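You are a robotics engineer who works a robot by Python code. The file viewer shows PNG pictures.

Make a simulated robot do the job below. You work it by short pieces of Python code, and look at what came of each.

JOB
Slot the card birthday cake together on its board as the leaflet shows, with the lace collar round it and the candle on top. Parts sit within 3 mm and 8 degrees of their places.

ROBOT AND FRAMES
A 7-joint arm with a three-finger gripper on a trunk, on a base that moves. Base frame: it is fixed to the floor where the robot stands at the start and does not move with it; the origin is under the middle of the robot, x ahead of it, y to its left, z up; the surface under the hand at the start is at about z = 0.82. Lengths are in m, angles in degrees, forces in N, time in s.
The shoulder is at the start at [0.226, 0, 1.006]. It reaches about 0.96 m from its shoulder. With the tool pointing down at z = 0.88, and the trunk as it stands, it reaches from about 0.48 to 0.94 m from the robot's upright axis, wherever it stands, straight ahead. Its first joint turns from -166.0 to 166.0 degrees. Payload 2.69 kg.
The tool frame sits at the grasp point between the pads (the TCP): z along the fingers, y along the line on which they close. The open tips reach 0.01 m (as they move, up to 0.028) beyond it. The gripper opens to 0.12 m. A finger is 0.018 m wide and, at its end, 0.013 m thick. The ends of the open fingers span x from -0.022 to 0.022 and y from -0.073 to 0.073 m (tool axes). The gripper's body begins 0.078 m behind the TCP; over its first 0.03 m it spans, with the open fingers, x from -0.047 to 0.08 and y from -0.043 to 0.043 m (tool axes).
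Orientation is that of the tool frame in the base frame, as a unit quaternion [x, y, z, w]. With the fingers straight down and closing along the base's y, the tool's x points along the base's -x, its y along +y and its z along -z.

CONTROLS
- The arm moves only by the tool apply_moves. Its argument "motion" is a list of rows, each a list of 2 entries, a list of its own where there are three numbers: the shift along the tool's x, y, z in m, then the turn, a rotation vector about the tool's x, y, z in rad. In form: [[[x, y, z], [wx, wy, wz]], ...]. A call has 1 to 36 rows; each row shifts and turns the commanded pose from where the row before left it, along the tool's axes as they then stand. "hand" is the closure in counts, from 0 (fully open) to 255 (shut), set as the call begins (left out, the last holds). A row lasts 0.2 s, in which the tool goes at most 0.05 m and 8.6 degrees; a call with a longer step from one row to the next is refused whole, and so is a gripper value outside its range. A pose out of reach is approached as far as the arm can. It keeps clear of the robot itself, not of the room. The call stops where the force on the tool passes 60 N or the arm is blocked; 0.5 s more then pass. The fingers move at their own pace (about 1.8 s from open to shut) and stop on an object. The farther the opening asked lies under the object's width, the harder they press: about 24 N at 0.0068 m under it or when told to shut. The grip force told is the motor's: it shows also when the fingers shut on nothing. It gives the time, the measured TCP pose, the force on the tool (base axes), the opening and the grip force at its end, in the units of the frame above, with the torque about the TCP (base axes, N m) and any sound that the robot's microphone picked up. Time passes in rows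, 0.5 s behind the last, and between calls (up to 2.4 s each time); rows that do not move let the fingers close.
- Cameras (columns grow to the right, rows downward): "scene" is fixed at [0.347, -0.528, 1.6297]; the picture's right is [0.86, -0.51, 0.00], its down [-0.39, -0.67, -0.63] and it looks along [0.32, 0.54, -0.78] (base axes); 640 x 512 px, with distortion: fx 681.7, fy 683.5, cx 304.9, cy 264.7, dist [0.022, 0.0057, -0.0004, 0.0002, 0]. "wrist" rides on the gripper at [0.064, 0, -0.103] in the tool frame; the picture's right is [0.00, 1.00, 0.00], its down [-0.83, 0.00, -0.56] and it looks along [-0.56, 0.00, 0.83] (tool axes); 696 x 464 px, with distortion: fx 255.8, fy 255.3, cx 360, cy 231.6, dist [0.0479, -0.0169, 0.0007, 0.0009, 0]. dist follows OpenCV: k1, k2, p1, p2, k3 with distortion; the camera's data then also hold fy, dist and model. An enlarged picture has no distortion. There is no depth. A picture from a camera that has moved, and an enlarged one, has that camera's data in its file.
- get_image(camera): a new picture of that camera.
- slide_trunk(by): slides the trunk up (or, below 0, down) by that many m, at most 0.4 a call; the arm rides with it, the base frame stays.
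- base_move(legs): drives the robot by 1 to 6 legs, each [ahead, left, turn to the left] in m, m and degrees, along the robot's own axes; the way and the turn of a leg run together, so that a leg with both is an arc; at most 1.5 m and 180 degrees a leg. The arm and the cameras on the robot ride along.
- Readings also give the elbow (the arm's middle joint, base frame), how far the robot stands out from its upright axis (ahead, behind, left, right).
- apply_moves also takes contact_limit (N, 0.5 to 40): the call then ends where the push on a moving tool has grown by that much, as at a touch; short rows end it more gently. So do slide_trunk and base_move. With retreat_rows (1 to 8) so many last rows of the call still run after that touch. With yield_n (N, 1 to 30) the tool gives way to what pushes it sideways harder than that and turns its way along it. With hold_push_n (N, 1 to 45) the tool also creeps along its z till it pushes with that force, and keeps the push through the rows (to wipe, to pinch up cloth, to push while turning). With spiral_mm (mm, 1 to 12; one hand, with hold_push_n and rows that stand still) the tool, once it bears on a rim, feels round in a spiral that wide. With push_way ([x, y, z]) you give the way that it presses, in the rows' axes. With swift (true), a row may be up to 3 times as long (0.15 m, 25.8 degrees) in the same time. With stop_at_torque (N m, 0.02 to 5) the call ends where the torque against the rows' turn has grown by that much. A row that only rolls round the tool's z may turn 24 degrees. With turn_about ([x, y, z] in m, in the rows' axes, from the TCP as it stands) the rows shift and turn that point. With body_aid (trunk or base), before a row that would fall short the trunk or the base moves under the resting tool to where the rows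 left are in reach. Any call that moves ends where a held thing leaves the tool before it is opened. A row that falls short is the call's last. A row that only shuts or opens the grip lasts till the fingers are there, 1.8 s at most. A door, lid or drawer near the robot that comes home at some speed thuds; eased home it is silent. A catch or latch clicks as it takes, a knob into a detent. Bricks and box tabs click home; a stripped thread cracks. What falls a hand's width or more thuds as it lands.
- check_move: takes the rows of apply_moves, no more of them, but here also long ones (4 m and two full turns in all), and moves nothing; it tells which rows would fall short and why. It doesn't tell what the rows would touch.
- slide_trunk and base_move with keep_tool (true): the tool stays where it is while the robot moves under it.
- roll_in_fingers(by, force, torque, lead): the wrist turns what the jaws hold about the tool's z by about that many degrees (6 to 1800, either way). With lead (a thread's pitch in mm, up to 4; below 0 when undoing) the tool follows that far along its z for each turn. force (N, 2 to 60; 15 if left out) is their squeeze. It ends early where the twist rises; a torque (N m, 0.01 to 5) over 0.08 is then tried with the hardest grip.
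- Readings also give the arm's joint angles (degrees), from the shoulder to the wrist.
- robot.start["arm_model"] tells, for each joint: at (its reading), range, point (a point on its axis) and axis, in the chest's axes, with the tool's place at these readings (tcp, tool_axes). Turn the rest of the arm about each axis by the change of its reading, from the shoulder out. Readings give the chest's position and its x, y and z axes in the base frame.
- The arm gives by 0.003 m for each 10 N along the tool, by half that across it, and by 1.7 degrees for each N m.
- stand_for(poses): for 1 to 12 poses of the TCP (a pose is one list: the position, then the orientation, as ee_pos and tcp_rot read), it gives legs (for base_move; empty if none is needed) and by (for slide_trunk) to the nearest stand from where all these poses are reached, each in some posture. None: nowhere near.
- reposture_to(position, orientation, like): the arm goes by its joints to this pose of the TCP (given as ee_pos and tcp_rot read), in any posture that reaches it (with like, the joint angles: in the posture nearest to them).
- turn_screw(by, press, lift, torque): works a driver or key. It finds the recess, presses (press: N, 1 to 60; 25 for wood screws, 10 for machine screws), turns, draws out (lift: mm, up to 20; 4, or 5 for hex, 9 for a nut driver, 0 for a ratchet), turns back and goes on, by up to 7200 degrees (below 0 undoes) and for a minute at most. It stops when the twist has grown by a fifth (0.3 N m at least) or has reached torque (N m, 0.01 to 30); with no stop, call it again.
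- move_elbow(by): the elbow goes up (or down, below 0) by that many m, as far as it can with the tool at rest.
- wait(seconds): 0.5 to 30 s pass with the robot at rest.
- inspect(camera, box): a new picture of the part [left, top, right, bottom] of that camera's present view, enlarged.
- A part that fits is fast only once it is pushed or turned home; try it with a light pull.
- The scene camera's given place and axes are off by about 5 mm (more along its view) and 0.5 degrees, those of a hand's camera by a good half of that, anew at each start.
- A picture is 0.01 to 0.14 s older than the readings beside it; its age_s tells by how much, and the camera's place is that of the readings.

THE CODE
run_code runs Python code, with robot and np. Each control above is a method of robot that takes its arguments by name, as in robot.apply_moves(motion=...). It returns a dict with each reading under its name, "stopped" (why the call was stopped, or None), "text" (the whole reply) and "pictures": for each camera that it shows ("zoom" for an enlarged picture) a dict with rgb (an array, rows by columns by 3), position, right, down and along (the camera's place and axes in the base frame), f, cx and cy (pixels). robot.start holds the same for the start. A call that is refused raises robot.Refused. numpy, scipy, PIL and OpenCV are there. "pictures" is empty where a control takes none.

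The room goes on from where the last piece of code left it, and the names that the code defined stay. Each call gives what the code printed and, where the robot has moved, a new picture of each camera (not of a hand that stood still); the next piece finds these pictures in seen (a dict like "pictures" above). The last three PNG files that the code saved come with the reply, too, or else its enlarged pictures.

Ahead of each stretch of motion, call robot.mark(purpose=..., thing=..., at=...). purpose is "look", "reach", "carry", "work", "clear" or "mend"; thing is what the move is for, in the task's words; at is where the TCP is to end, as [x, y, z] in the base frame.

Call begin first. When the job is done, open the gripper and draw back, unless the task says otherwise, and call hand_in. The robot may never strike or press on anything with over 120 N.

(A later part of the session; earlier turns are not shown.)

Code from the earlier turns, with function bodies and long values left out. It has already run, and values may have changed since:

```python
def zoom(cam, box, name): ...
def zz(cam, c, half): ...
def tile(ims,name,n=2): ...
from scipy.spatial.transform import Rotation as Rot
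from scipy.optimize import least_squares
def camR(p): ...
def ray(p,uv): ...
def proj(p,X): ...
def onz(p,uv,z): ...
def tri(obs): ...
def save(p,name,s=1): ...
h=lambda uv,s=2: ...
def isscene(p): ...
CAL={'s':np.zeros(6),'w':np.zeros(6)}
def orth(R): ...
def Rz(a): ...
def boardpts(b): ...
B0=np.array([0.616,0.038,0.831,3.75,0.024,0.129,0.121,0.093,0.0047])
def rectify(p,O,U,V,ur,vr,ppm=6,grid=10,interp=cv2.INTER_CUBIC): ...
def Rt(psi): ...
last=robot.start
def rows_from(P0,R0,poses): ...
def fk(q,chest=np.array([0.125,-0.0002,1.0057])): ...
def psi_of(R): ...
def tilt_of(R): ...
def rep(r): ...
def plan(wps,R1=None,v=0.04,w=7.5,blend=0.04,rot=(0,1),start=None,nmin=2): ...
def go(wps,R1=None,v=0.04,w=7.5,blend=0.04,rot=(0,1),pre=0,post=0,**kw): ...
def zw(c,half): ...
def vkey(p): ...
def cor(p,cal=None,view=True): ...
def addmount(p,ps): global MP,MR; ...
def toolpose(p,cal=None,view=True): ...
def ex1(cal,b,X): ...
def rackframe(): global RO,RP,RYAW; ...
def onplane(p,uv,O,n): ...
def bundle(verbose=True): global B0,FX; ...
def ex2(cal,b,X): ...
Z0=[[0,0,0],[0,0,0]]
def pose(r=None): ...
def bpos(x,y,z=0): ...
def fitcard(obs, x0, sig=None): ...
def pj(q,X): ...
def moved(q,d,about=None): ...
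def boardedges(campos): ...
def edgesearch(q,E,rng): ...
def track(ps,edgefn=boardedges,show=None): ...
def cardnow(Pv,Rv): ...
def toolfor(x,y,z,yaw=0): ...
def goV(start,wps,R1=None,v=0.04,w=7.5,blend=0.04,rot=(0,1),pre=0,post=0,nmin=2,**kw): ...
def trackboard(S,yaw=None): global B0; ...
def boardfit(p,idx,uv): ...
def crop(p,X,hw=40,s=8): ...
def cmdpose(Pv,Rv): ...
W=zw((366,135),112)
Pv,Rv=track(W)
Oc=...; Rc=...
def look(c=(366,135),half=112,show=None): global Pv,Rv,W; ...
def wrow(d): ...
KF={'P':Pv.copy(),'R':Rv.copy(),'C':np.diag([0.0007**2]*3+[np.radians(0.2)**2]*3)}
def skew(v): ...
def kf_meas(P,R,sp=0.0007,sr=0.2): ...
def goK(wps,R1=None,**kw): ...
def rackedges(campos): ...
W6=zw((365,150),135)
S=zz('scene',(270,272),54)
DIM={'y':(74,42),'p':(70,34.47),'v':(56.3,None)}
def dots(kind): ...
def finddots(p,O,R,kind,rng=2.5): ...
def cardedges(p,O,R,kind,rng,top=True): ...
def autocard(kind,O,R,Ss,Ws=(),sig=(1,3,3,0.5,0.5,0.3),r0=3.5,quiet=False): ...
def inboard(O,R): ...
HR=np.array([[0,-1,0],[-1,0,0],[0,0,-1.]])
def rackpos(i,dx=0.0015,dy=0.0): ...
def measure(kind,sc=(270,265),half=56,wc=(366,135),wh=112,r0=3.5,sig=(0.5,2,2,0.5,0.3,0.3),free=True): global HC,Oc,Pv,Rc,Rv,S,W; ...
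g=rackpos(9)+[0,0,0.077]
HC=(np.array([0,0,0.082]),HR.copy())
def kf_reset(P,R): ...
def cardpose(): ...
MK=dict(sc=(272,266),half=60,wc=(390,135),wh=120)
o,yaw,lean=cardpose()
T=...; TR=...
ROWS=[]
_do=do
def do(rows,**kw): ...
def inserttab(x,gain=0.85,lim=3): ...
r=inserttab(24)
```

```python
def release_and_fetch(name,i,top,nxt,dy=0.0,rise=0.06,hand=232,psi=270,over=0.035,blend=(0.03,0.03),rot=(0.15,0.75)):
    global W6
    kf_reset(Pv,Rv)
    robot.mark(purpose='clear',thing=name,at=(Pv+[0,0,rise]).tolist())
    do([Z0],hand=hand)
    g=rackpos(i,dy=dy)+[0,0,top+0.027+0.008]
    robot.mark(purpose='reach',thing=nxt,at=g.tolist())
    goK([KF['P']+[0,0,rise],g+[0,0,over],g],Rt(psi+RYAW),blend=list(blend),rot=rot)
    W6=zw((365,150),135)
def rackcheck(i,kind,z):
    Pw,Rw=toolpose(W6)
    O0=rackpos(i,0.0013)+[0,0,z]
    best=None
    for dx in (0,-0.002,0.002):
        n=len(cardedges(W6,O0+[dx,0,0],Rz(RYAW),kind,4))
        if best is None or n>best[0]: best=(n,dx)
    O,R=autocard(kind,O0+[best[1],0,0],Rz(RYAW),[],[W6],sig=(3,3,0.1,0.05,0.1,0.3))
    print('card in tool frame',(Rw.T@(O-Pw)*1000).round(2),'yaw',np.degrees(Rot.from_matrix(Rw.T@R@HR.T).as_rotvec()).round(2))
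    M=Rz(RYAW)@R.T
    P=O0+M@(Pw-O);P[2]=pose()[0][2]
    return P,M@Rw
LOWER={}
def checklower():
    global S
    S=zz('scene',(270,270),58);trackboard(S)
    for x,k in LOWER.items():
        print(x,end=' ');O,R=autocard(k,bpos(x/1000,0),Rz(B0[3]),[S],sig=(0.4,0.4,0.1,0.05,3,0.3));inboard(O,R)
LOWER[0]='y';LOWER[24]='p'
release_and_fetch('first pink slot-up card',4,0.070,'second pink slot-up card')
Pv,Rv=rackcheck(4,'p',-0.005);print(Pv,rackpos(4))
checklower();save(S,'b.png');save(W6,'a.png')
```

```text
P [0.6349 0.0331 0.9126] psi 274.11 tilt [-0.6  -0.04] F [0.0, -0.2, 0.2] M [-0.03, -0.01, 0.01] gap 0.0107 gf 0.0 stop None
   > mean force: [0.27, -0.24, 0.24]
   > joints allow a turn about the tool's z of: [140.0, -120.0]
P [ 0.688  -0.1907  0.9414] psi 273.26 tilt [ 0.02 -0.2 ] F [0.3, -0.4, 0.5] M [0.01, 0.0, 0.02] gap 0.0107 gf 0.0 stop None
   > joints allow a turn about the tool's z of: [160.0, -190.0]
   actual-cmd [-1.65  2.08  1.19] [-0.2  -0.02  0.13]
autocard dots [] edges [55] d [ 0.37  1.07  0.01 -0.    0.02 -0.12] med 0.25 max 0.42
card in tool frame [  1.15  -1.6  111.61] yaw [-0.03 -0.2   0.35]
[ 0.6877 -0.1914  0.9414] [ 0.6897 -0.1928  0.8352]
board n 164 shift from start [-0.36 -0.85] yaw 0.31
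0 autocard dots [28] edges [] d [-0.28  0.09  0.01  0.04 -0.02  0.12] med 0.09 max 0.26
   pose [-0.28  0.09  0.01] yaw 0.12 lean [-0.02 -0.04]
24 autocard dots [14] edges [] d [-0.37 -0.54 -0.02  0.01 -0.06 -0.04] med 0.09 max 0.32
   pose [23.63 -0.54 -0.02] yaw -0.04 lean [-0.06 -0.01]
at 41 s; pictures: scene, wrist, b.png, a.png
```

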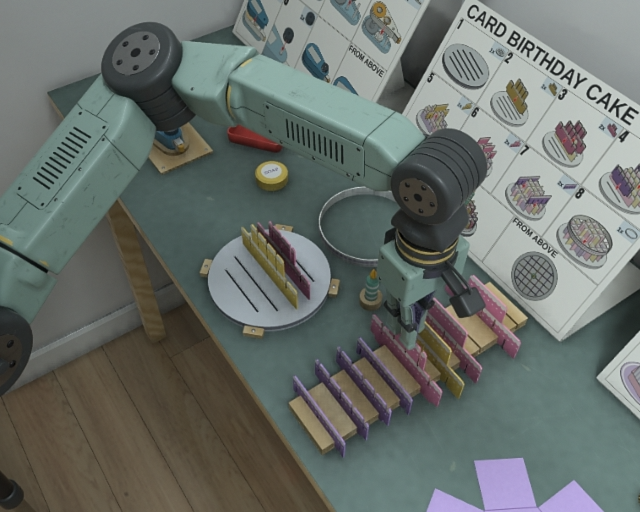

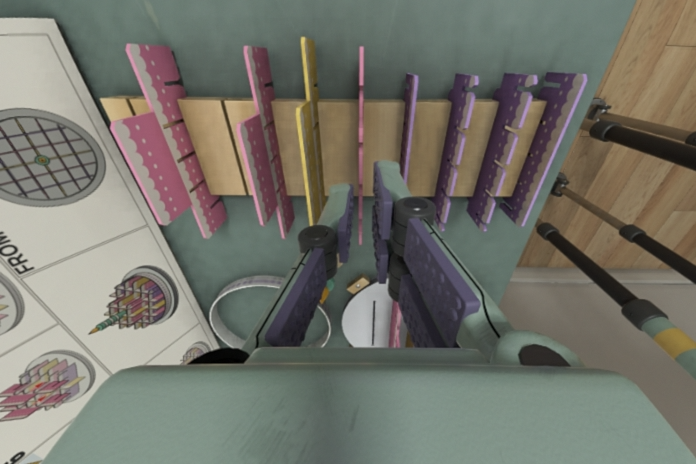

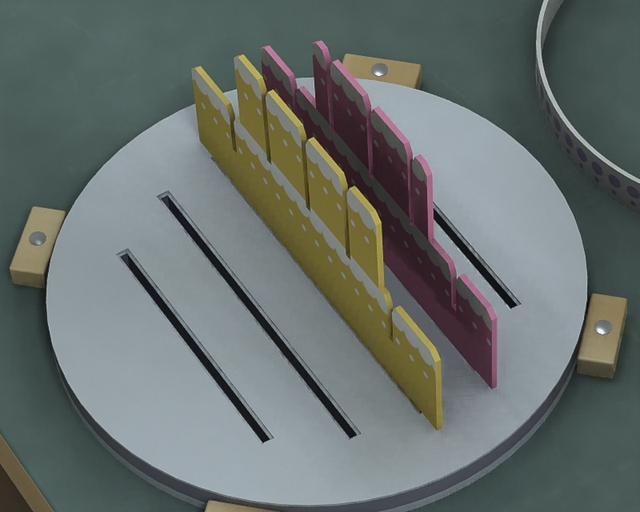

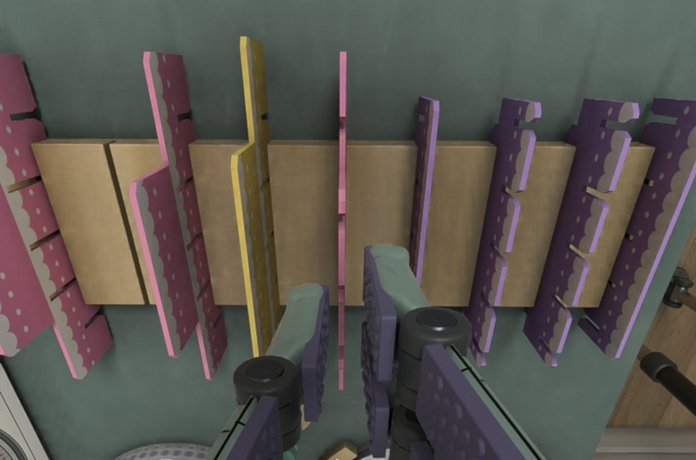

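```python
def pick(name,i,top,depth,dy=0.0,psi=270,gain=0.85):
    g=rackpos(i,0.0014,dy)+[0,0,top+0.027-depth]
    robot.mark(purpose='reach',thing=name,at=g.tolist())
    P0=Pv*gain+(1-gain)*np.r_[g[:2],Pv[2]]
    kf_reset(P0,orth(Rv*0.6+Rt(psi+RYAW)*0.4))
    goK([np.r_[g[:2],P0[2]-0.007],g],Rt(psi+RYAW),v=0.012,blend=0.003,rot=(0,0.5))
    r=do([Z0],hand=255)
    return r['finger_gap']<0.004 and r['finger_gap']>0.001 and np.linalg.norm(r['contact_force'])<8
ok=pick('second pink slot-up card',4,0.070,0.020)
HC=(np.array([0,0,0.082]),HR.copy())
T,TR=toolfor(-24-1.5,0.5,13)
MK=dict(sc=(268,268),half=60,wc=(345,135),wh=120)
if ok:
    robot.mark(purpose='carry',thing='second pink slot-up card',at=T.tolist())
    P=KF['P']
    r=goK([P+[0,0,0.118],[T[0],T[1],P[2]+0.122],T],TR,v=0.035,blend=[0.03,0.04],rot=(0.3,0.8))
    measure('p',**MK);save(W,'a.png',1);save(S,'b.png',1)
```

```text
P [ 0.6903 -0.1932  0.9113] psi 273.26 tilt [ 0.   -0.18] F [-0.3, 0.4, -0.4] M [-0.03, -0.03, 0.0] gap 0.0107 gf 0.0 stop None
   > joints allow a turn about the tool's z of: [160.0, -190.0]
   actual-cmd [ 0.67 -0.39 -0.81] [-0.18 -0.    0.13]
P [ 0.6902 -0.1932  0.9112] psi 273.26 tilt [ 0.   -0.18] F [-0.7, 0.0, -0.8] M [0.02, 0.03, -0.01] gap 0.0021 gf 21.1 stop None
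   > mean force: [-0.26, 0.16, 0.0]
   > joints allow a turn about the tool's z of: [160.0, -190.0]
P [0.5878 0.0327 0.9272] psi 273.26 tilt [-0.04 -0.17] F [-0.8, 0.3, -1.5] M [0.0, -0.01, -0.01] gap 0.0021 gf 20.3 stop None
   > joints allow a turn about the tool's z of: [150.0, -90.0]
board n 154 shift from start [-0.37 -0.87] yaw 0.31
track n 162 med 0.12 d [-0.87 -0.39  1.24 -0.06 -0.05  0.14] P [0.5886 0.0321 0.9272] psi 273.43 tilt [-0.  -0.2]
autocard dots [12] edges [49] d [ 0.45  1.43  2.02  0.22 -0.14 -0.29] med 0.19 max 0.96
   in hand [-1.43 -0.45 79.98] [ 0.14 -0.22  0.29]
   pose [-22.25   2.03  17.12] yaw -0.28 lean [-0.13 -0.01]
at 46 s; pictures: scene, wrist, a.png, b.png
```

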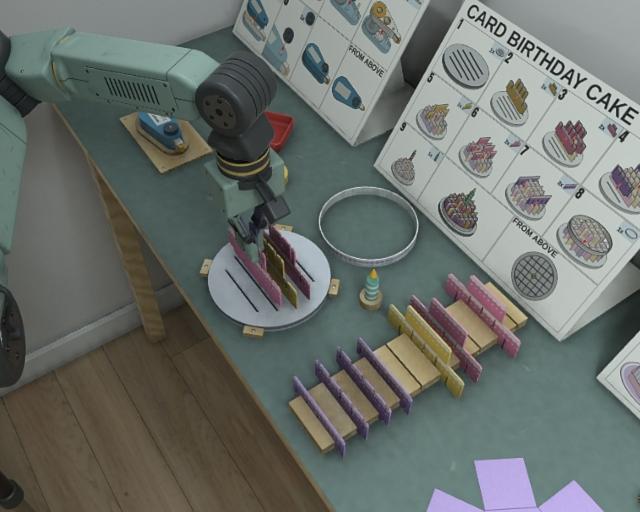

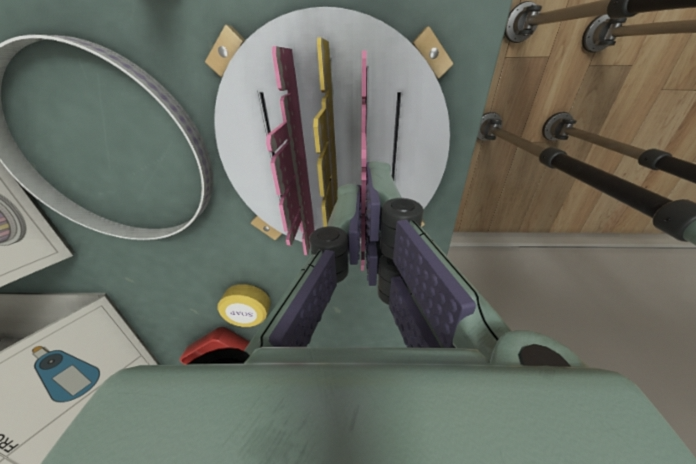

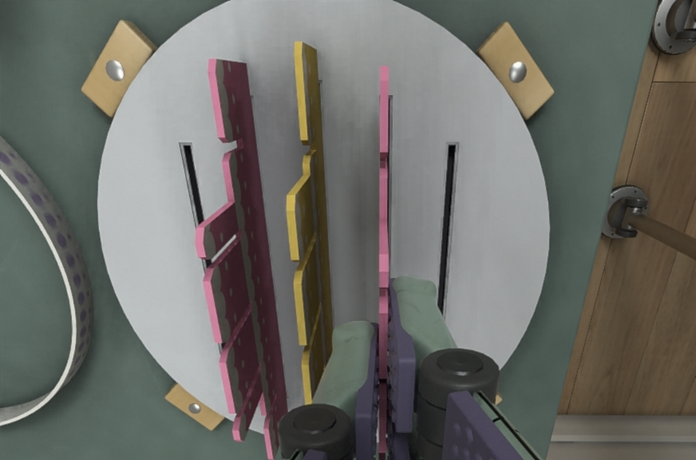

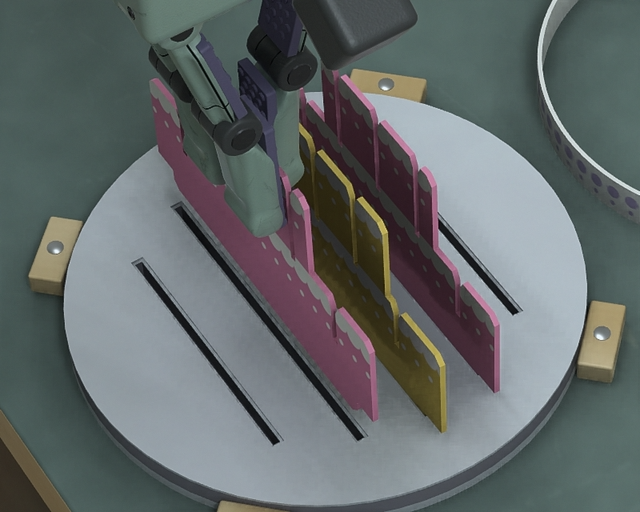

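```python
def approach(x,kind,z=10,gain=0.8):
    o,yaw,lean=cardpose()
    T,TR=toolfor(x+(1-gain)*(o[0]-x),(1-gain)*o[1],z)
    goV((Pv,Rv),[T],TR,v=0.005);measure(kind,**MK)
approach(-24,'p')
o,yaw,lean=cardpose()
if abs(o[0]+24)<1.4 and abs(o[1])<1.4:
    robot.mark(purpose='work',thing='second pink slot-up card',at=toolfor(-24,0,0)[0].tolist())
    r=inserttab(-24);measure('p',**MK)
save(W,'a.png',1);save(S,'b.png',1)
```

```text
P [0.5868 0.0307 0.9194] psi 273.78 tilt [ 0.05 -0.19] F [-0.3, -0.3, -0.1] M [0.0, -0.04, -0.01] gap 0.0021 gf 20.3 stop None
   > joints allow a turn about the tool's z of: [150.0, -90.0]
   actual-cmd [2.12 0.79 1.44] [-0.17 -0.17  0.08]
board n 153 shift from start [-0.37 -0.87] yaw 0.31
track n 157 med 0.12 d [-0.53  0.41 -0.94 -0.02  0.01  0.12] P [0.5869 0.0309 0.9192] psi 273.91 tilt [ 0.09 -0.19]
   actual-cmd [1.47 0.58 0.77] [-0.19 -0.19  0.29]
autocard dots [12] edges [50] d [-0.23  0.09 -1.1   0.17  0.16  0.11] med 0.21 max 0.60
   in hand [-1.53 -0.21 81.09] [-0.02 -0.39  0.18]
   pose [-24.07   0.95   8.  ] yaw 0.32 lean [-0.06 -0.19]
P [0.5869 0.0296 0.9159] psi 273.26 tilt [-0.04 -0.23] F [-0.7, 1.2, -0.3] M [0.01, -0.02, -0.01] gap 0.0021 gf 20.7 stop stopped in row 4: the force on the tool changed by as much as was asked; the commanded pose now lies on the row's line, as far along as the tool got
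   > joints allow a turn about the tool's z of: [150.0, -100.0]
   > stopped in row 4: the force on the tool changed by as much as was asked; the commanded pose now lies on the row's line, as far along as the tool got
board n 152 shift from start [-0.37 -0.88] yaw 0.31
track n 158 med 0.12 d [-0.64 -0.4   0.44  0.01 -0.05  0.06] P [0.5869 0.0292 0.9162] psi 273.43 tilt [ 0.07 -0.2 ]
autocard dots [12] edges [50] d [ 0.25 -0.05 -0.04 -0.03 -0.28  0.03] med 0.21 max 1.47
   in hand [-1.48 -0.47 81.12] [ 0.27 -0.36  0.15]
   pose [-23.91  -0.74   5.01] yaw -0.13 lean [-0.33 -0.15]
at 48 s; pictures: scene, wrist, a.png, b.png
```

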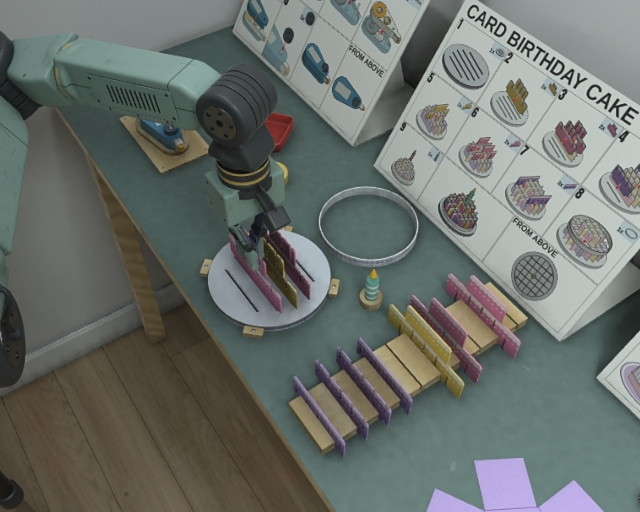

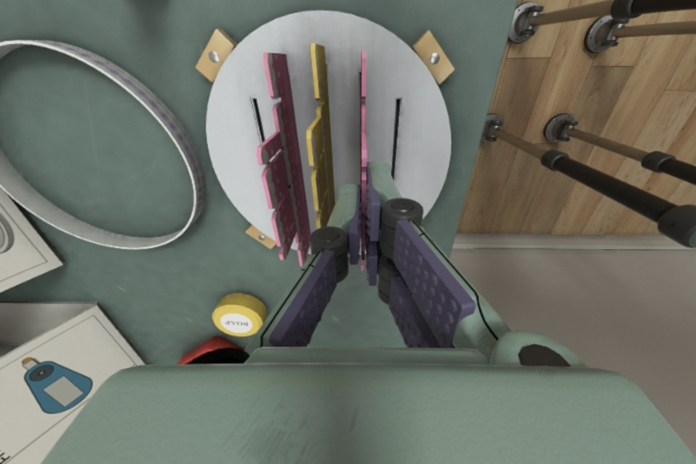

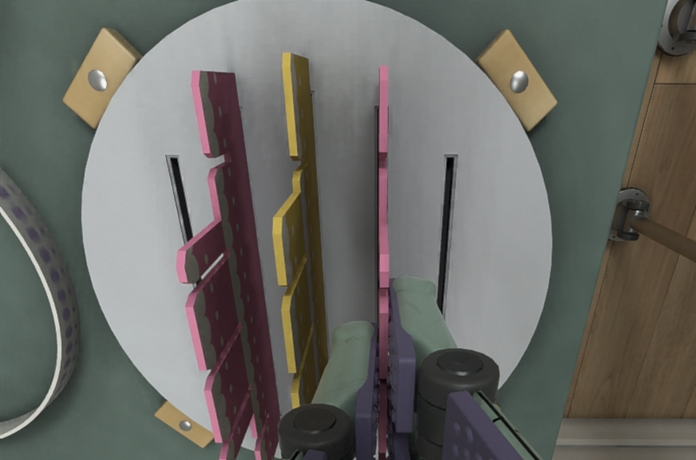

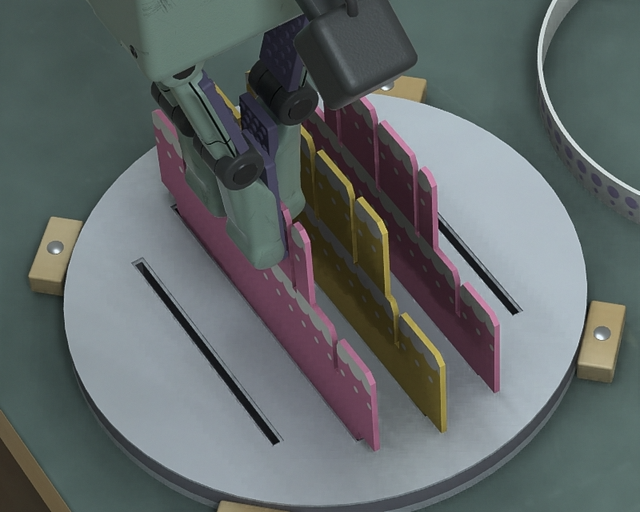

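```python
r=inserttab(-24,gain=1.2,lim=4);measure('p',**MK)
save(S,'b.png',1)
```

```text
P [0.5865 0.031  0.9105] psi 273.31 tilt [-0.5  -0.38] F [0.7, 0.0, 0.8] M [0.03, -0.06, 0.06] gap 0.0021 gf 20.2 stop stopped in row 5: the force on the tool changed by as much as was asked; the commanded pose now lies on the row's line, as far along as the tool got
   > joints allow a turn about the tool's z of: [150.0, -110.0]
   > stopped in row 5: the force on the tool changed by as much as was asked; the commanded pose now lies on the row's line, as far along as the tool got
   actual-cmd [ 0.13 -0.03  0.04] [ 0.    0.07 -0.15]
board n 151 shift from start [-0.48 -0.78] yaw 0.31
track n 153 med 0.13 d [-0.02 -0.09  0.57  0.05 -0.11  0.03] P [0.5868 0.0305 0.9106] psi 273.50 tilt [-0.53 -0.36]
   actual-cmd [ 0.32 -0.61  0.06] [0.03 0.07 0.1 ]
autocard dots [11] edges [49] d [ 0.54  0.06 -0.1   0.06 -0.55  0.08] med 0.20 max 0.87
   in hand [-1.54 -1.   81.22] [ 0.82 -0.41  0.07]
   pose [-24.25   0.3   -0.73] yaw 0.02 lean [-0.27 -0.09]
at 50 s; pictures: scene, wrist, b.png
```

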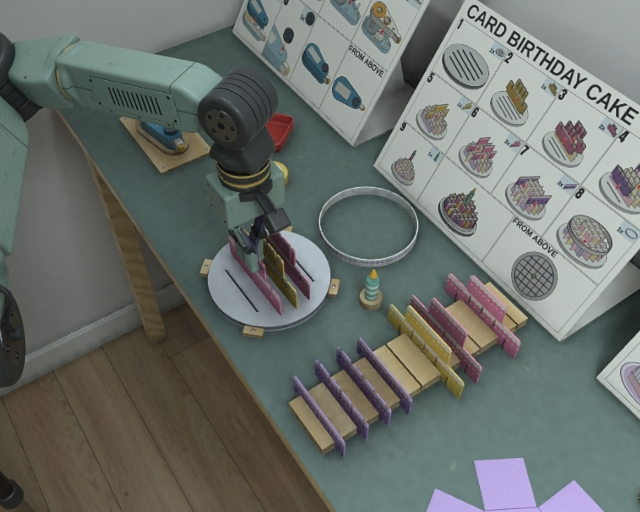

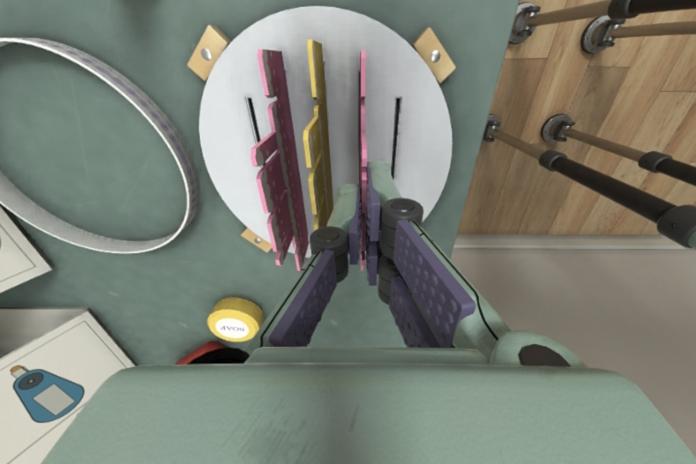

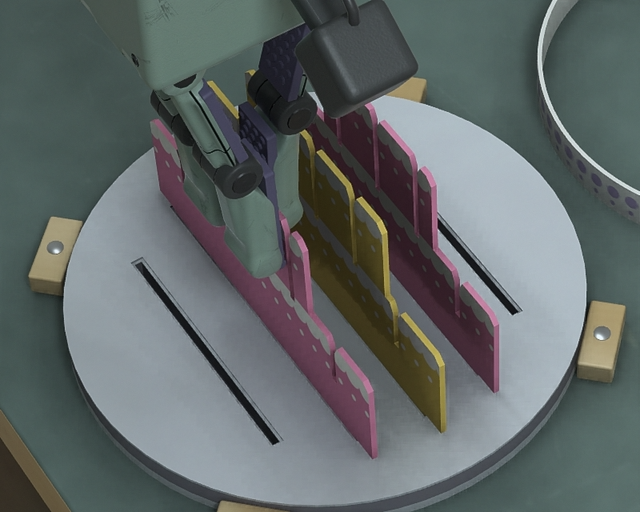

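```python
Sf=zz('scene',(255,250),43);Wf=zw((362,205),55);save(Sf,'a.png',2);save(Wf,'b.png',2)
Pf,Rf=Pv.copy(),Rv.copy()
```

```text
at 50 s; pictures: a.png, b.png
```

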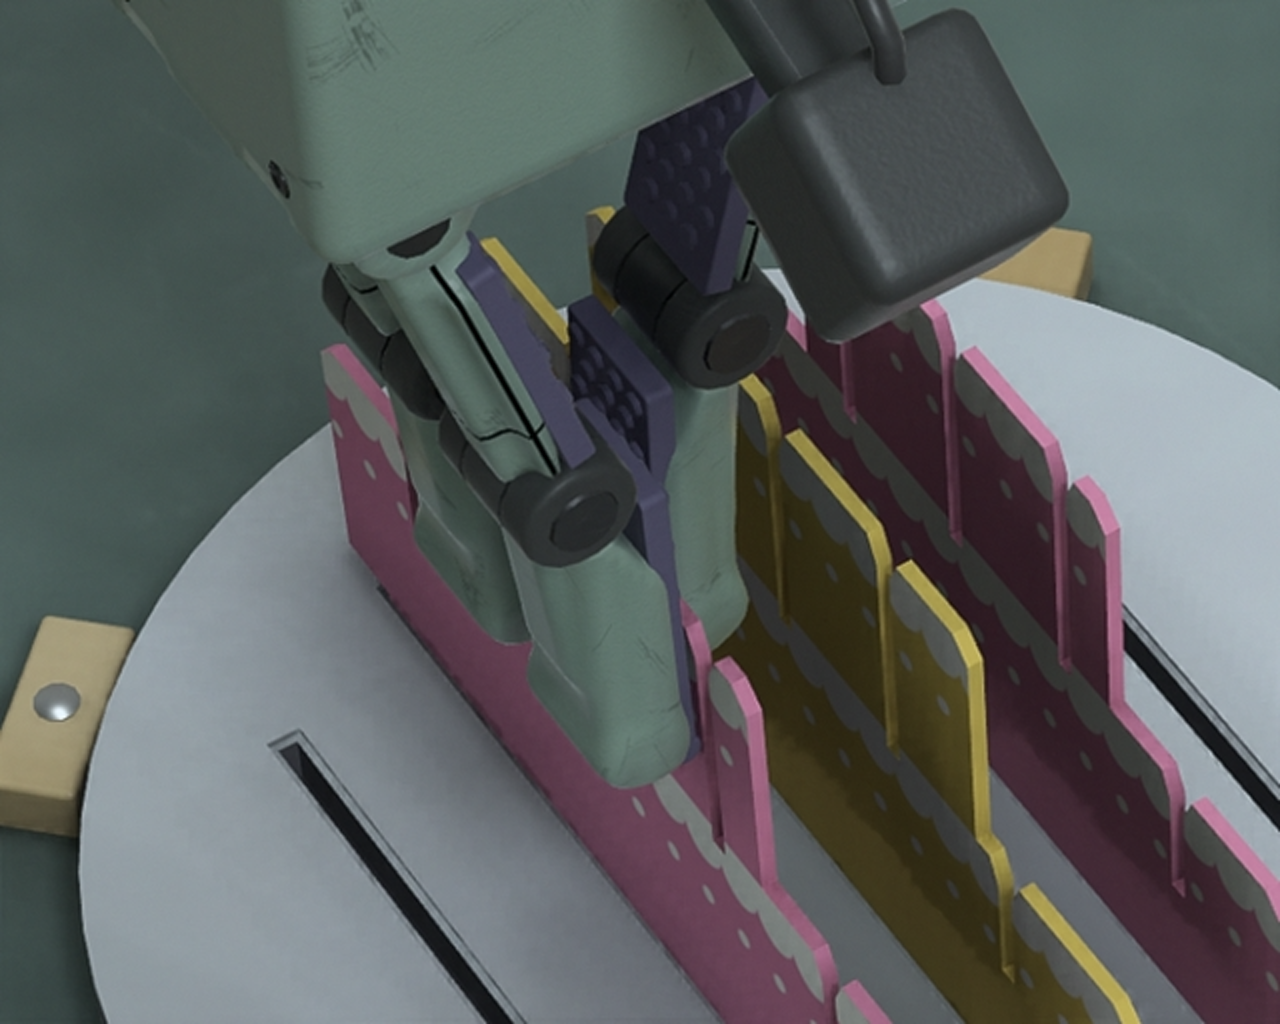

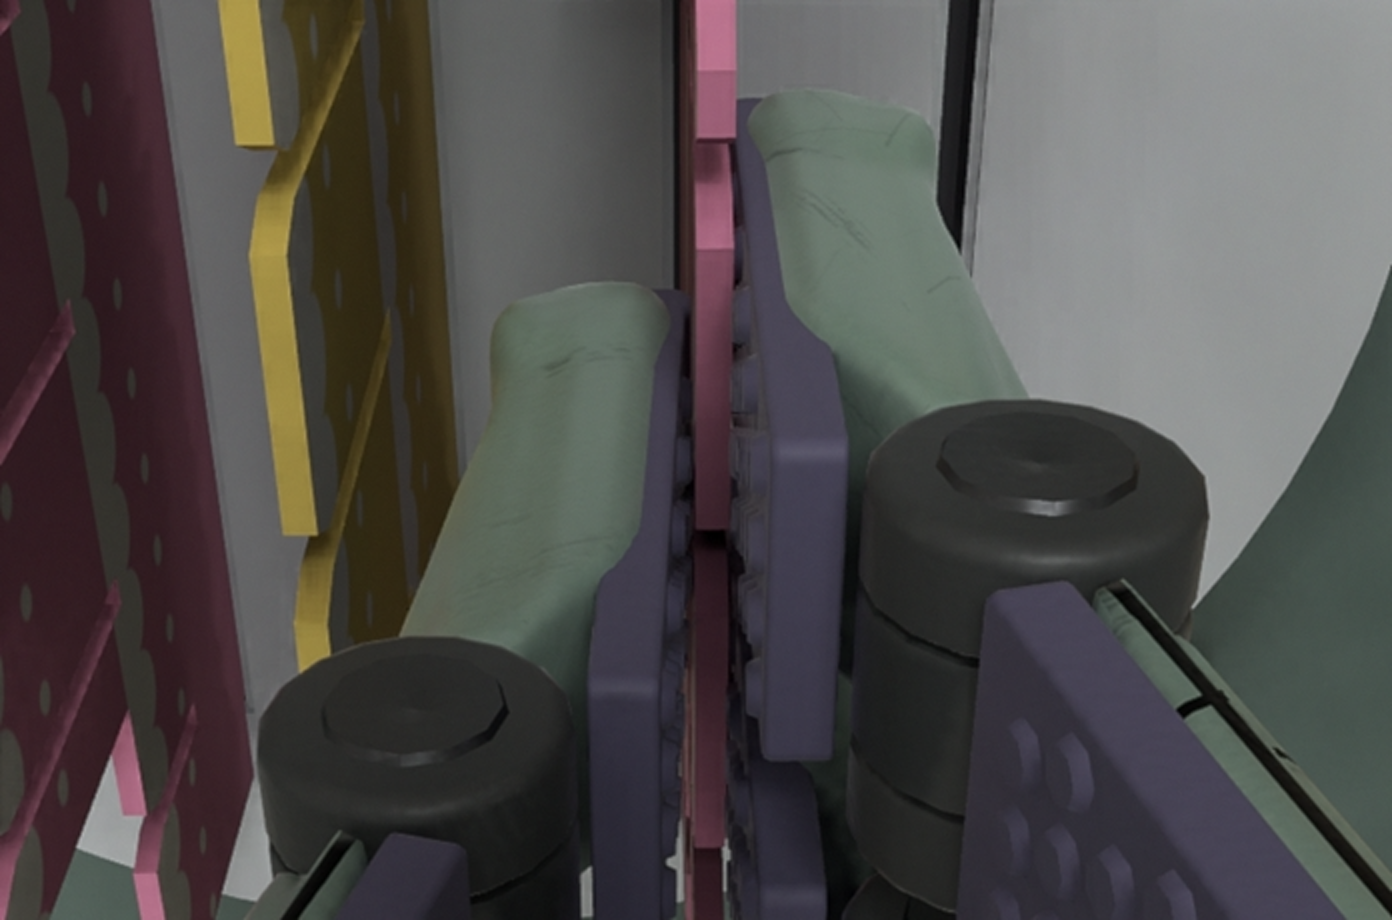

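```python
for n,s_,w_ in [('k2',(586,522),(1040,457)),('k1',(739,343),(414,706)),('padtip',(699,750),(738,99)),('padtop1',(648,408),(657,680)),('padtop2',(642,497),(772,445))]:
    X,e=tri([(cor(Sf),h(s_)),(cor(Wf),h(w_))]);print(n,(Rf.T@(X-Pf)*1000).round(1),np.round(e,4))
print((onplane(Wf,h([(1209,505),(866,490),(1028,398),(940,205),(933,135),(810,90)]),Pf+Rf[:,0]*0.0205,Rf[:,0])-Pf)@Rf*1000)
print((onplane(Sf,h([(699,750),(640,788),(610,780),(528,685),(535,645),(505,535),(510,643),(414,540)]),Pf+Rf[:,1]*0.001,Rf[:,1])-Pf)@Rf*1000)
print((onplane(Sf,h([(699,750),(640,788),(610,780),(528,685),(535,645),(505,535),(510,643),(414,540)]),Pf+Rf[:,1]*0.012,Rf[:,1])-Pf)@Rf*1000)
```

```text
k2 [ 22.4  13.9 -23.3] [0.0002 0.0002]
k1 [  9.2 -14.2 -23.2] [0.0002 0.0002]
padtip [21.6  1.7 26.1] [0.0002 0.0002]
padtop1 [  7.2  -2.9 -17.6] [0.0004 0.0004]
padtop2 [ 17.4   3.1 -14.7] [0.0009 0.0009]
[[ 20.5     21.2679 -24.5508]
 [ 20.5      6.5167 -23.2336]
 [ 20.5     14.8109 -14.1485]
 [ 20.5     13.0657  10.5664]
 [ 20.5     13.7751  22.2098]
 [ 20.5      6.6187  30.7101]]
[[ 20.5627   1.      27.7838]
 [  4.9135   1.      51.0151]
 [ -2.6942   1.      57.3436]
 [-22.07     1.      58.874 ]
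 [-19.0318   1.      48.2241]
 [-23.9525   1.      32.5909]
 [-25.7542   1.      54.55  ]
 [-49.3215   1.      58.1618]]
[[ 41.2033  12.      -0.98  ]
 [ 26.1694  12.      21.3378]
 [ 18.8608  12.      27.4175]
 [  0.2468  12.      28.8877]
 [  3.1656  12.      18.6566]
 [ -1.5617  12.       3.638 ]
 [ -3.2925  12.      24.7337]
 [-25.9331  12.      28.2035]]
at 50 s; pictures: none, as the robot has not moved
```

```python
LOWER[-24]='p'
release_and_fetch('second pink slot-up card',2,0.035,'first purple slot-up card',over=0.06)
Pv,Rv=rackcheck(2,'v',-0.005);print(Pv,rackpos(2))
checklower();save(S,'b.png');save(W6,'a.png')
```

```text
P [0.5867 0.0312 0.9106] psi 273.32 tilt [-0.44 -0.31] F [0.8, -0.1, 0.3] M [-0.04, -0.01, 0.0] gap 0.0108 gf 0.1 stop None
   > mean force: [-0.03, 0.03, 0.15]
   > joints allow a turn about the tool's z of: [150.0, -110.0]
P [ 0.6222 -0.1959  0.9049] psi 272.99 tilt [-0.04 -0.21] F [0.0, 0.2, 0.2] M [0.0, 0.02, -0.02] gap 0.0108 gf 0.0 stop None
   > joints allow a turn about the tool's z of: [170.0, -180.0]
   actual-cmd [ 0.45  0.59 -0.26] [-0.21  0.04 -0.15]
autocard dots [] edges [53] d [-0.   -1.63  0.01 -0.    0.   -0.11] med 0.25 max 0.47
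card in tool frame [ 0.57  0.34 73.31] yaw [ 0.05 -0.38 -0.04]
[ 0.6219 -0.1955  0.9049] [ 0.6218 -0.1965  0.8352]
board n 160 shift from start [-0.49 -0.74] yaw 0.31
0 autocard dots [28] edges [] d [-0.26  0.11  0.02  0.04 -0.02  0.12] med 0.10 max 0.28
   pose [-0.26  0.11  0.02] yaw 0.12 lean [-0.02 -0.04]
24 autocard dots [15] edges [] d [-0.36 -0.55 -0.02  0.   -0.06 -0.06] med 0.12 max 0.30
   pose [23.64 -0.55 -0.02] yaw -0.06 lean [-0.06 -0.  ]
-24 autocard dots [25] edges [] d [-0.4  -0.26 -0.01  0.03 -0.03 -0.03] med 0.07 max 0.25
   pose [-24.4   -0.26  -0.01] yaw -0.03 lean [-0.03 -0.03]
at 53 s; pictures: scene, wrist, b.png, a.png
```

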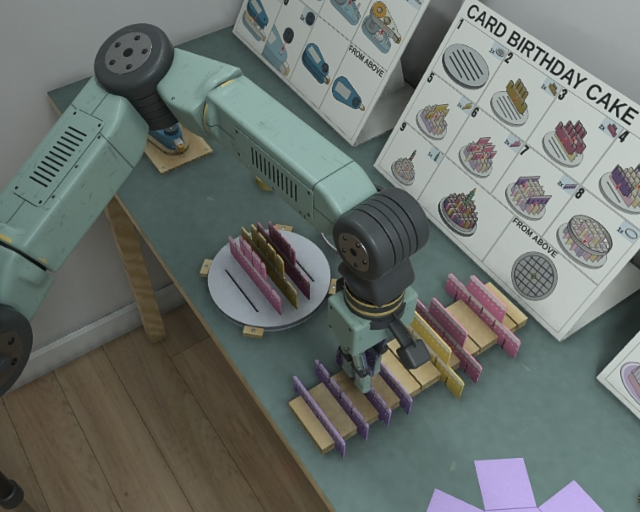

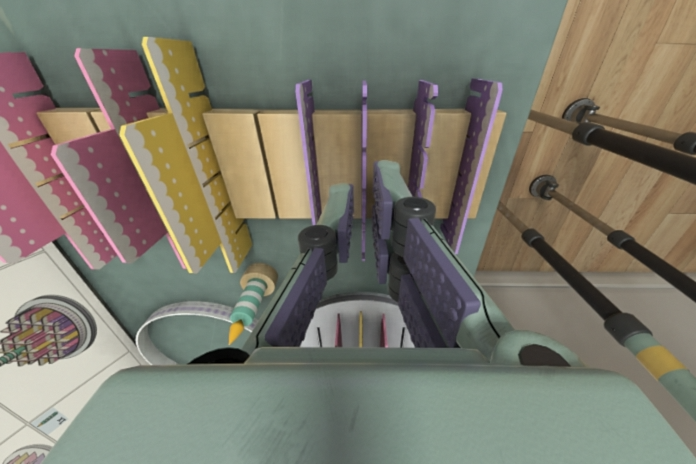

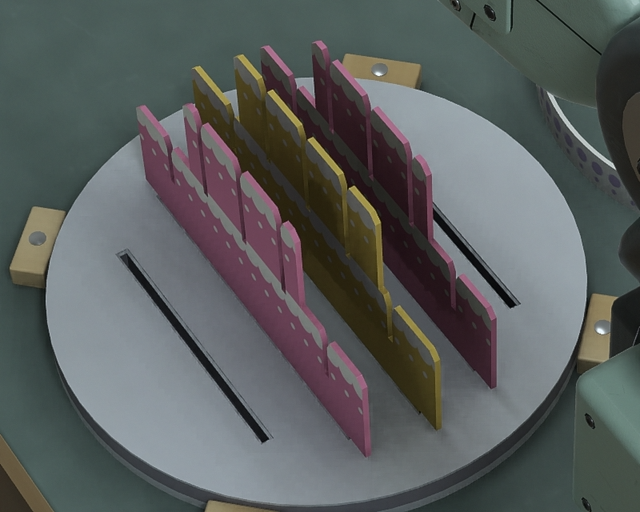

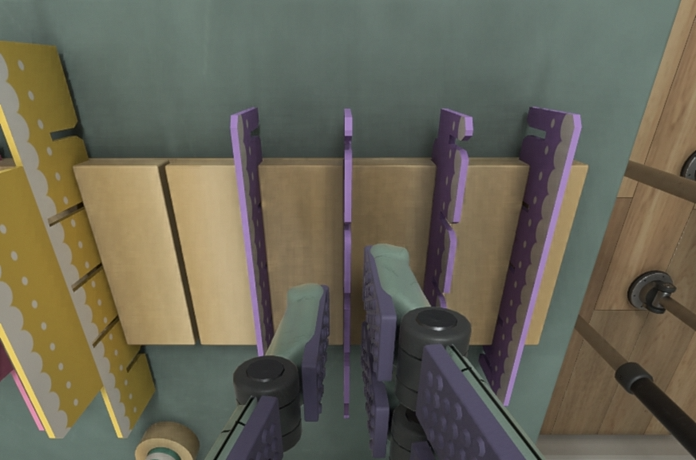

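```python
RACK={0:('v',-13),1:('v',-5),2:('v',-5),3:('v',-13),5:('y',-13),6:('p',-13),8:('p',-13)}
def racktrack(p):
    CAL['v'].pop(vkey(p),None)
    q0=cor(p,view=False);P,R=toolpose(p,view=False);M=Rz(RYAW);d=np.r_[(pose()[0]-P)*1000,0,0,0]
    def setv(d):
        q=moved(q0,d,P);CAL['v'][vkey(p)]=np.r_[q['position']-q0['position'],np.radians(d[3:])];return q
    for rng,fs in((6,1.5),(3,0.6),(2,0.4)):
        q=setv(d);ob=[]
        for i,(k,z) in RACK.items():
            O=rackpos(i,0.0013)+[0,0,z/1000];cx=(q['position']-O)@M[:,0]*1000
            for X,U,N in cardedges(p,O,M,k,rng):
                if abs(X[0])==1 and X[0]*cx>3: continue
                ob.append((O+M@(X*[1.07,1,1])/1000,U,N))
        ob+=edgesearch(q,rackedges(q['position']),rng)
        X,U,N=(np.array(z) for z in zip(*ob))
        s=least_squares(lambda d:np.concatenate([((pj(moved(q0,d,P),X)-U)*N).sum(1)]+[d/([2]*3+[0.1]*3)*fs*0.25]*16),d,loss='cauchy',f_scale=fs);d=s.x
    setv(d);Pv=P+d[:3]/1000;Rv=Rot.from_rotvec(np.radians(d[3:])).as_matrix()@R
    print('racktrack n',len(X),'med %.2f'%np.median(np.abs(s.fun[:len(X)])),'d',d.round(2),'P',Pv,'psi %.2f'%psi_of(Rv),'tilt',tilt_of(Rv).round(2))
    return Pv,Rv
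Pv,Rv=racktrack(W6)
def descend(name,i,top,depth,dy=0.0,psi=270,gain=0.8):
    global W6,Pv,Rv
    g=rackpos(i,0.0013,dy)+[0,0,top+0.027-depth]
    robot.mark(purpose='reach',thing=name,at=g.tolist())
    P0=Pv*gain+(1-gain)*np.r_[g[:2],Pv[2]]
    kf_reset(P0,orth(Rv*0.6+Rt(psi+RYAW)*0.4))
    goK([np.r_[g[:2],P0[2]-0.006],g],Rt(psi+RYAW),v=0.008,blend=0.003,rot=(0,0.5))
    W6=zw((365,150),135);Pv,Rv=racktrack(W6);print('off',((Pv-g)*1000).round(2));return (Pv-g)*1000
e=descend('first purple slot-up card',2,0.035,0.008)
```

```text
racktrack n 151 med 0.07 d [-0.05 -0.35  1.43  0.09 -0.15  0.11] P [ 0.622  -0.1974  0.9049] psi 273.10 tilt [ 0.12 -0.3 ]
P [ 0.6209 -0.1961  0.8888] psi 273.39 tilt [0.23 0.25] F [0.8, 0.3, 0.2] M [-0.01, 0.01, 0.0] gap 0.0108 gf 0.1 stop None
   > joints allow a turn about the tool's z of: [170.0, -180.0]
   actual-cmd [-0.64  0.45 -0.41] [ 0.25 -0.23  0.26]
racktrack n 149 med 0.07 d [-0.71 -1.42  0.77  0.03 -0.14  0.07] P [ 0.621  -0.1973  0.889 ] psi 273.48 tilt [0.27 0.19]
off [-0.56 -0.71 -0.12]
at 54 s; pictures: scene, wrist, 148_zoom.png
```

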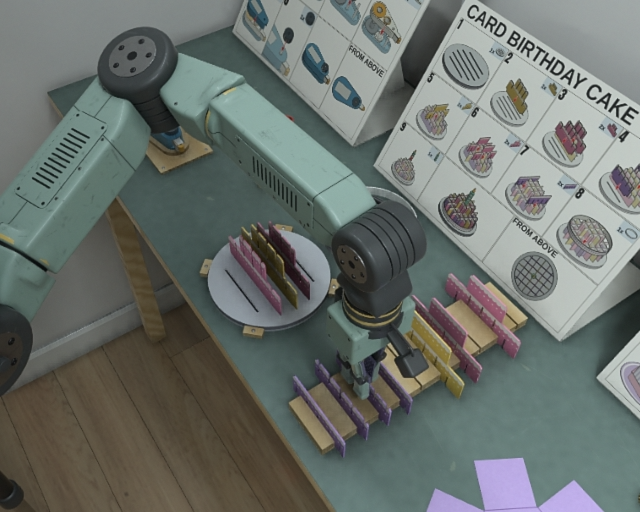

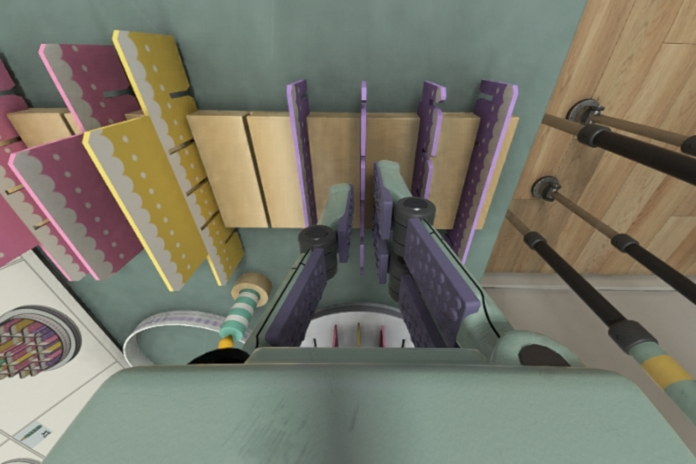

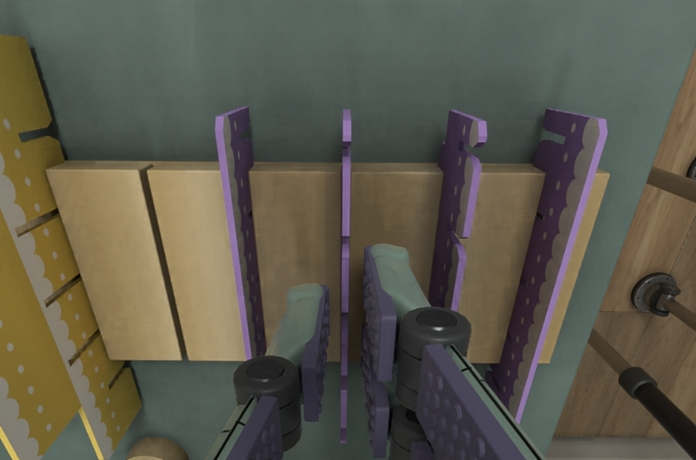

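```python
def grip(i):
    global HC
    k,z=RACK.pop(i)
    O=rackpos(i,0.0013)+[0,0,z/1000];o=Rv.T@(O-Pv);o[1]=-0.0002
    a=Rot.from_matrix(Rv.T@Rz(RYAW)@HR.T).as_rotvec()
    HC=(o,Rot.from_rotvec([0,a[1],0.002]).as_matrix()@HR);print('in hand',o*1000)
    r=do([Z0],hand=255)
    return 0.001<r['finger_gap']<0.004 and np.linalg.norm(r['contact_force'])<8
ok=grip(2)
T,TR=toolfor(48-1.0,0.3,14)
MK=dict(sc=(275,262),half=62,wc=(420,135),wh=130)
if ok:
    robot.mark(purpose='carry',thing='first purple slot-up card',at=T.tolist())
    P=KF['P']
    r=goK([P+[0,0,0.112],[T[0]+0.003,T[1],P[2]+0.112],T],TR,v=0.03,blend=[0.04,0.05],rot=(0.3,0.8))
    measure('v',**MK,sig=(0.5,1,0.7,0.3,0.3,0.3));save(W,'a.png',2);save(S,'b.png',1)
```

```text
in hand [-0.4989 -0.2    58.8797]
P [ 0.6212 -0.1957  0.8901] psi 273.37 tilt [0.2  0.24] F [0.1, -1.2, 1.1] M [-0.02, 0.01, 0.02] gap 0.0022 gf 20.4 stop None
   > mean force: [-0.04, -0.13, -0.14]
   > joints allow a turn about the tool's z of: [170.0, -180.0]
P [0.6585 0.0347 0.9029] psi 273.36 tilt [-0.13  0.29] F [0.0, 0.0, 0.2] M [0.0, -0.03, -0.01] gap 0.0022 gf 20.6 stop None
   > joints allow a turn about the tool's z of: [140.0, -210.0]
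   actual-cmd [ 0.58 -0.48 -0.09] [ 0.12  0.12 -0.17]
board n 122 shift from start [-0.46 -0.81] yaw 0.31
track n 141 med 0.10 d [-1.35  0.4  -0.17  0.11  0.07  0.2 ] P [0.6588 0.0351 0.9022] psi 273.55 tilt [-0.16  0.3 ]
   actual-cmd [ 0.55  0.13 -0.82] [0.11 0.12 0.09]
autocard dots [6] edges [33] d [ 0.   -0.53 -0.84  0.12  0.12 -0.08] med 0.21 max 0.58
   in hand [ 0.03 -0.2  59.72] [-0.12  0.05  0.2 ]
   pose [47.71 -0.08 12.37] yaw -0.06 lean [ 0.26 -0.26]
at 59 s; pictures: scene, wrist, a.png, b.png
```

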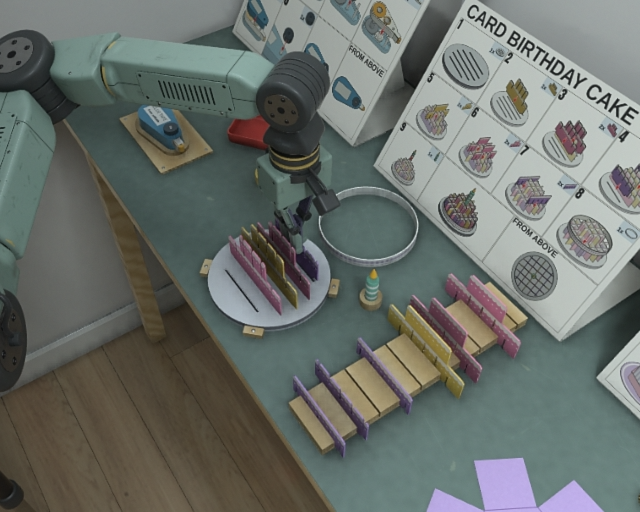

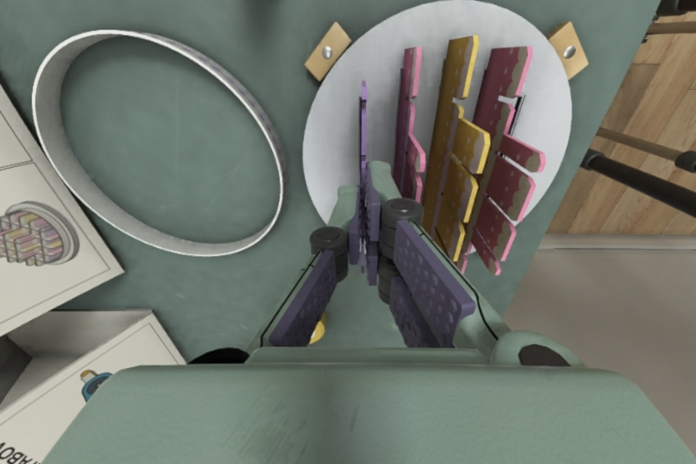

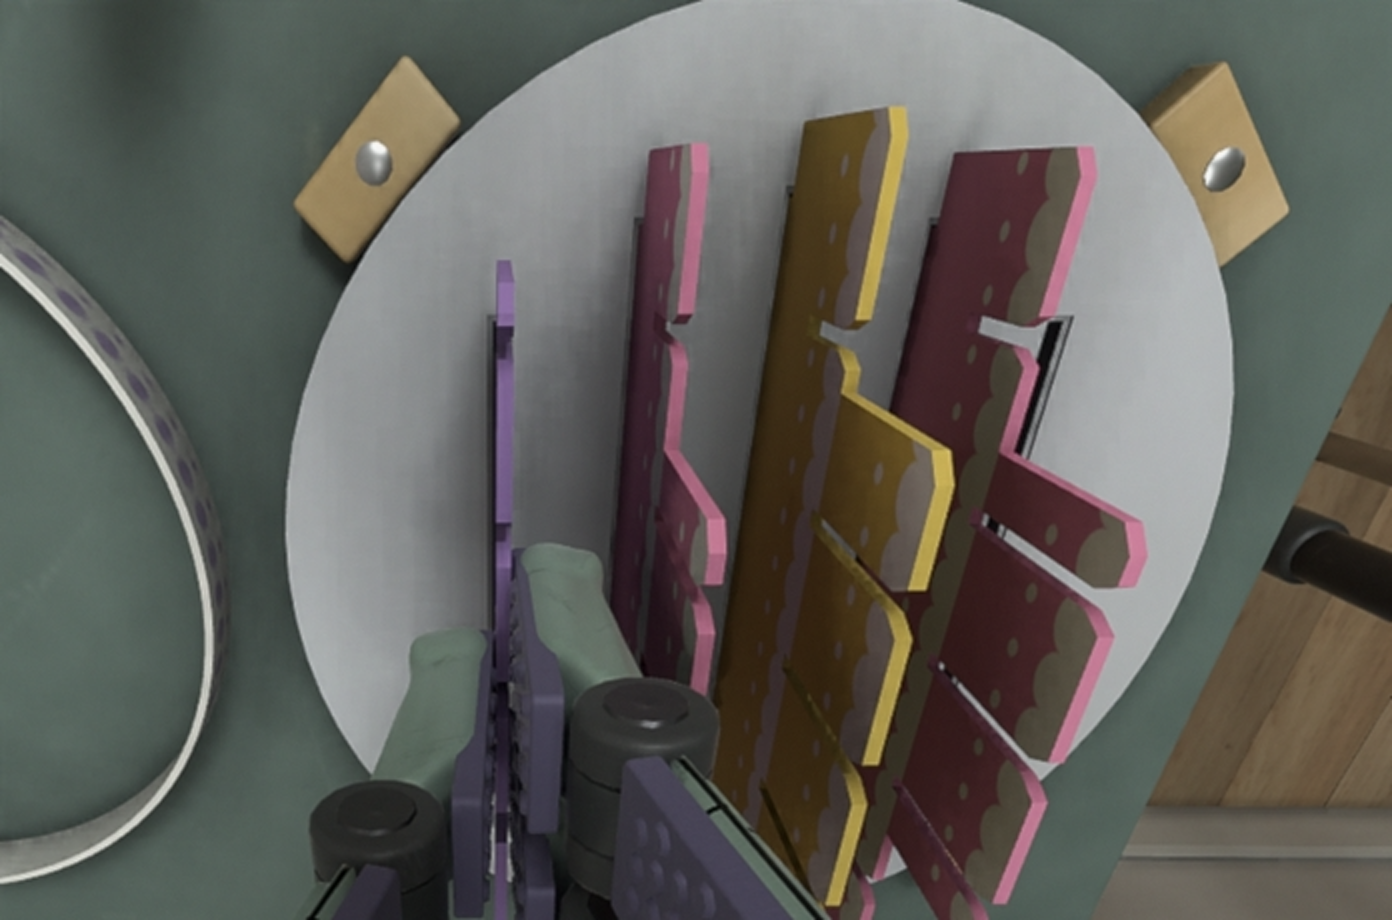

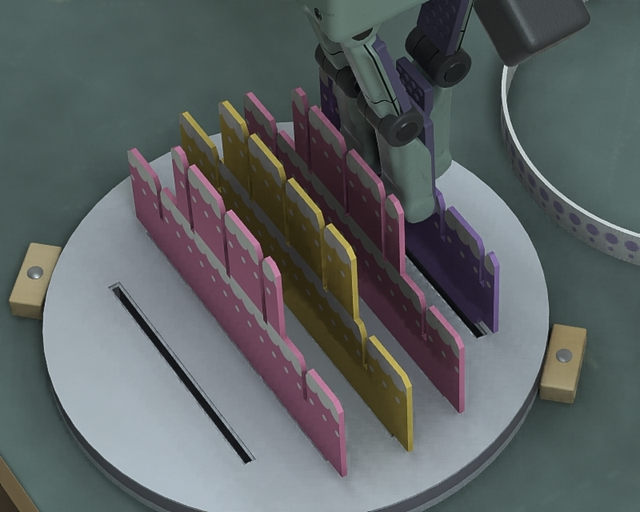

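```python
def dots(kind):
    L,Tt=DIM[kind];D=[(u,23.5) for u in np.arange(-68,69,8.) if abs(u)<L-1.2]
    if Tt: D+=[(u,58.5) for u in np.arange(-36,37,8.) if abs(u)<Tt-1.5]
    return np.array(D)
robot.mark(purpose='work',thing='first purple slot-up card',at=toolfor(48,0,0)[0].tolist())
r=inserttab(48,gain=1.2);measure('v',**MK,sig=(0.5,1,0.7,0.3,0.3,0.3))
save(W,'a.png',1);save(S,'b.png',2)
```

```text
P [0.6587 0.0357 0.894 ] psi 273.41 tilt [0.3  0.09] F [-0.6, 0.2, -0.8] M [0.03, -0.02, 0.02] gap 0.0022 gf 20.3 stop stopped in row 6: the force on the tool changed by as much as was asked; the commanded pose now lies on the row's line, as far along as the tool got
   > joints allow a turn about the tool's z of: [140.0, -210.0]
   > stopped in row 6: the force on the tool changed by as much as was asked; the commanded pose now lies on the row's line, as far along as the tool got
   actual-cmd [ 0.28  0.29 -0.06] [ 0.14 -0.1  -0.12]
board n 122 shift from start [-0.43 -0.84] yaw 0.31
track n 134 med 0.13 d [-0.32 -0.74 -0.94  0.01  0.03  0.2 ] P [0.6592 0.0354 0.8943] psi 273.57 tilt [0.25 0.08]
   actual-cmd [ 0.69 -0.09  0.3 ] [ 0.09 -0.02  0.07]
autocard dots [6] edges [32] d [-0.05  0.04  0.2   0.08  0.02  0.04] med 0.20 max 0.43
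   in hand [-0.01 -0.16 59.52] [-0.14 -0.02  0.16]
   pose [48.54 -0.04  4.74] yaw -0.01 lean [-0.12 -0.09]
at 61 s; pictures: scene, wrist, a.png, b.png
```

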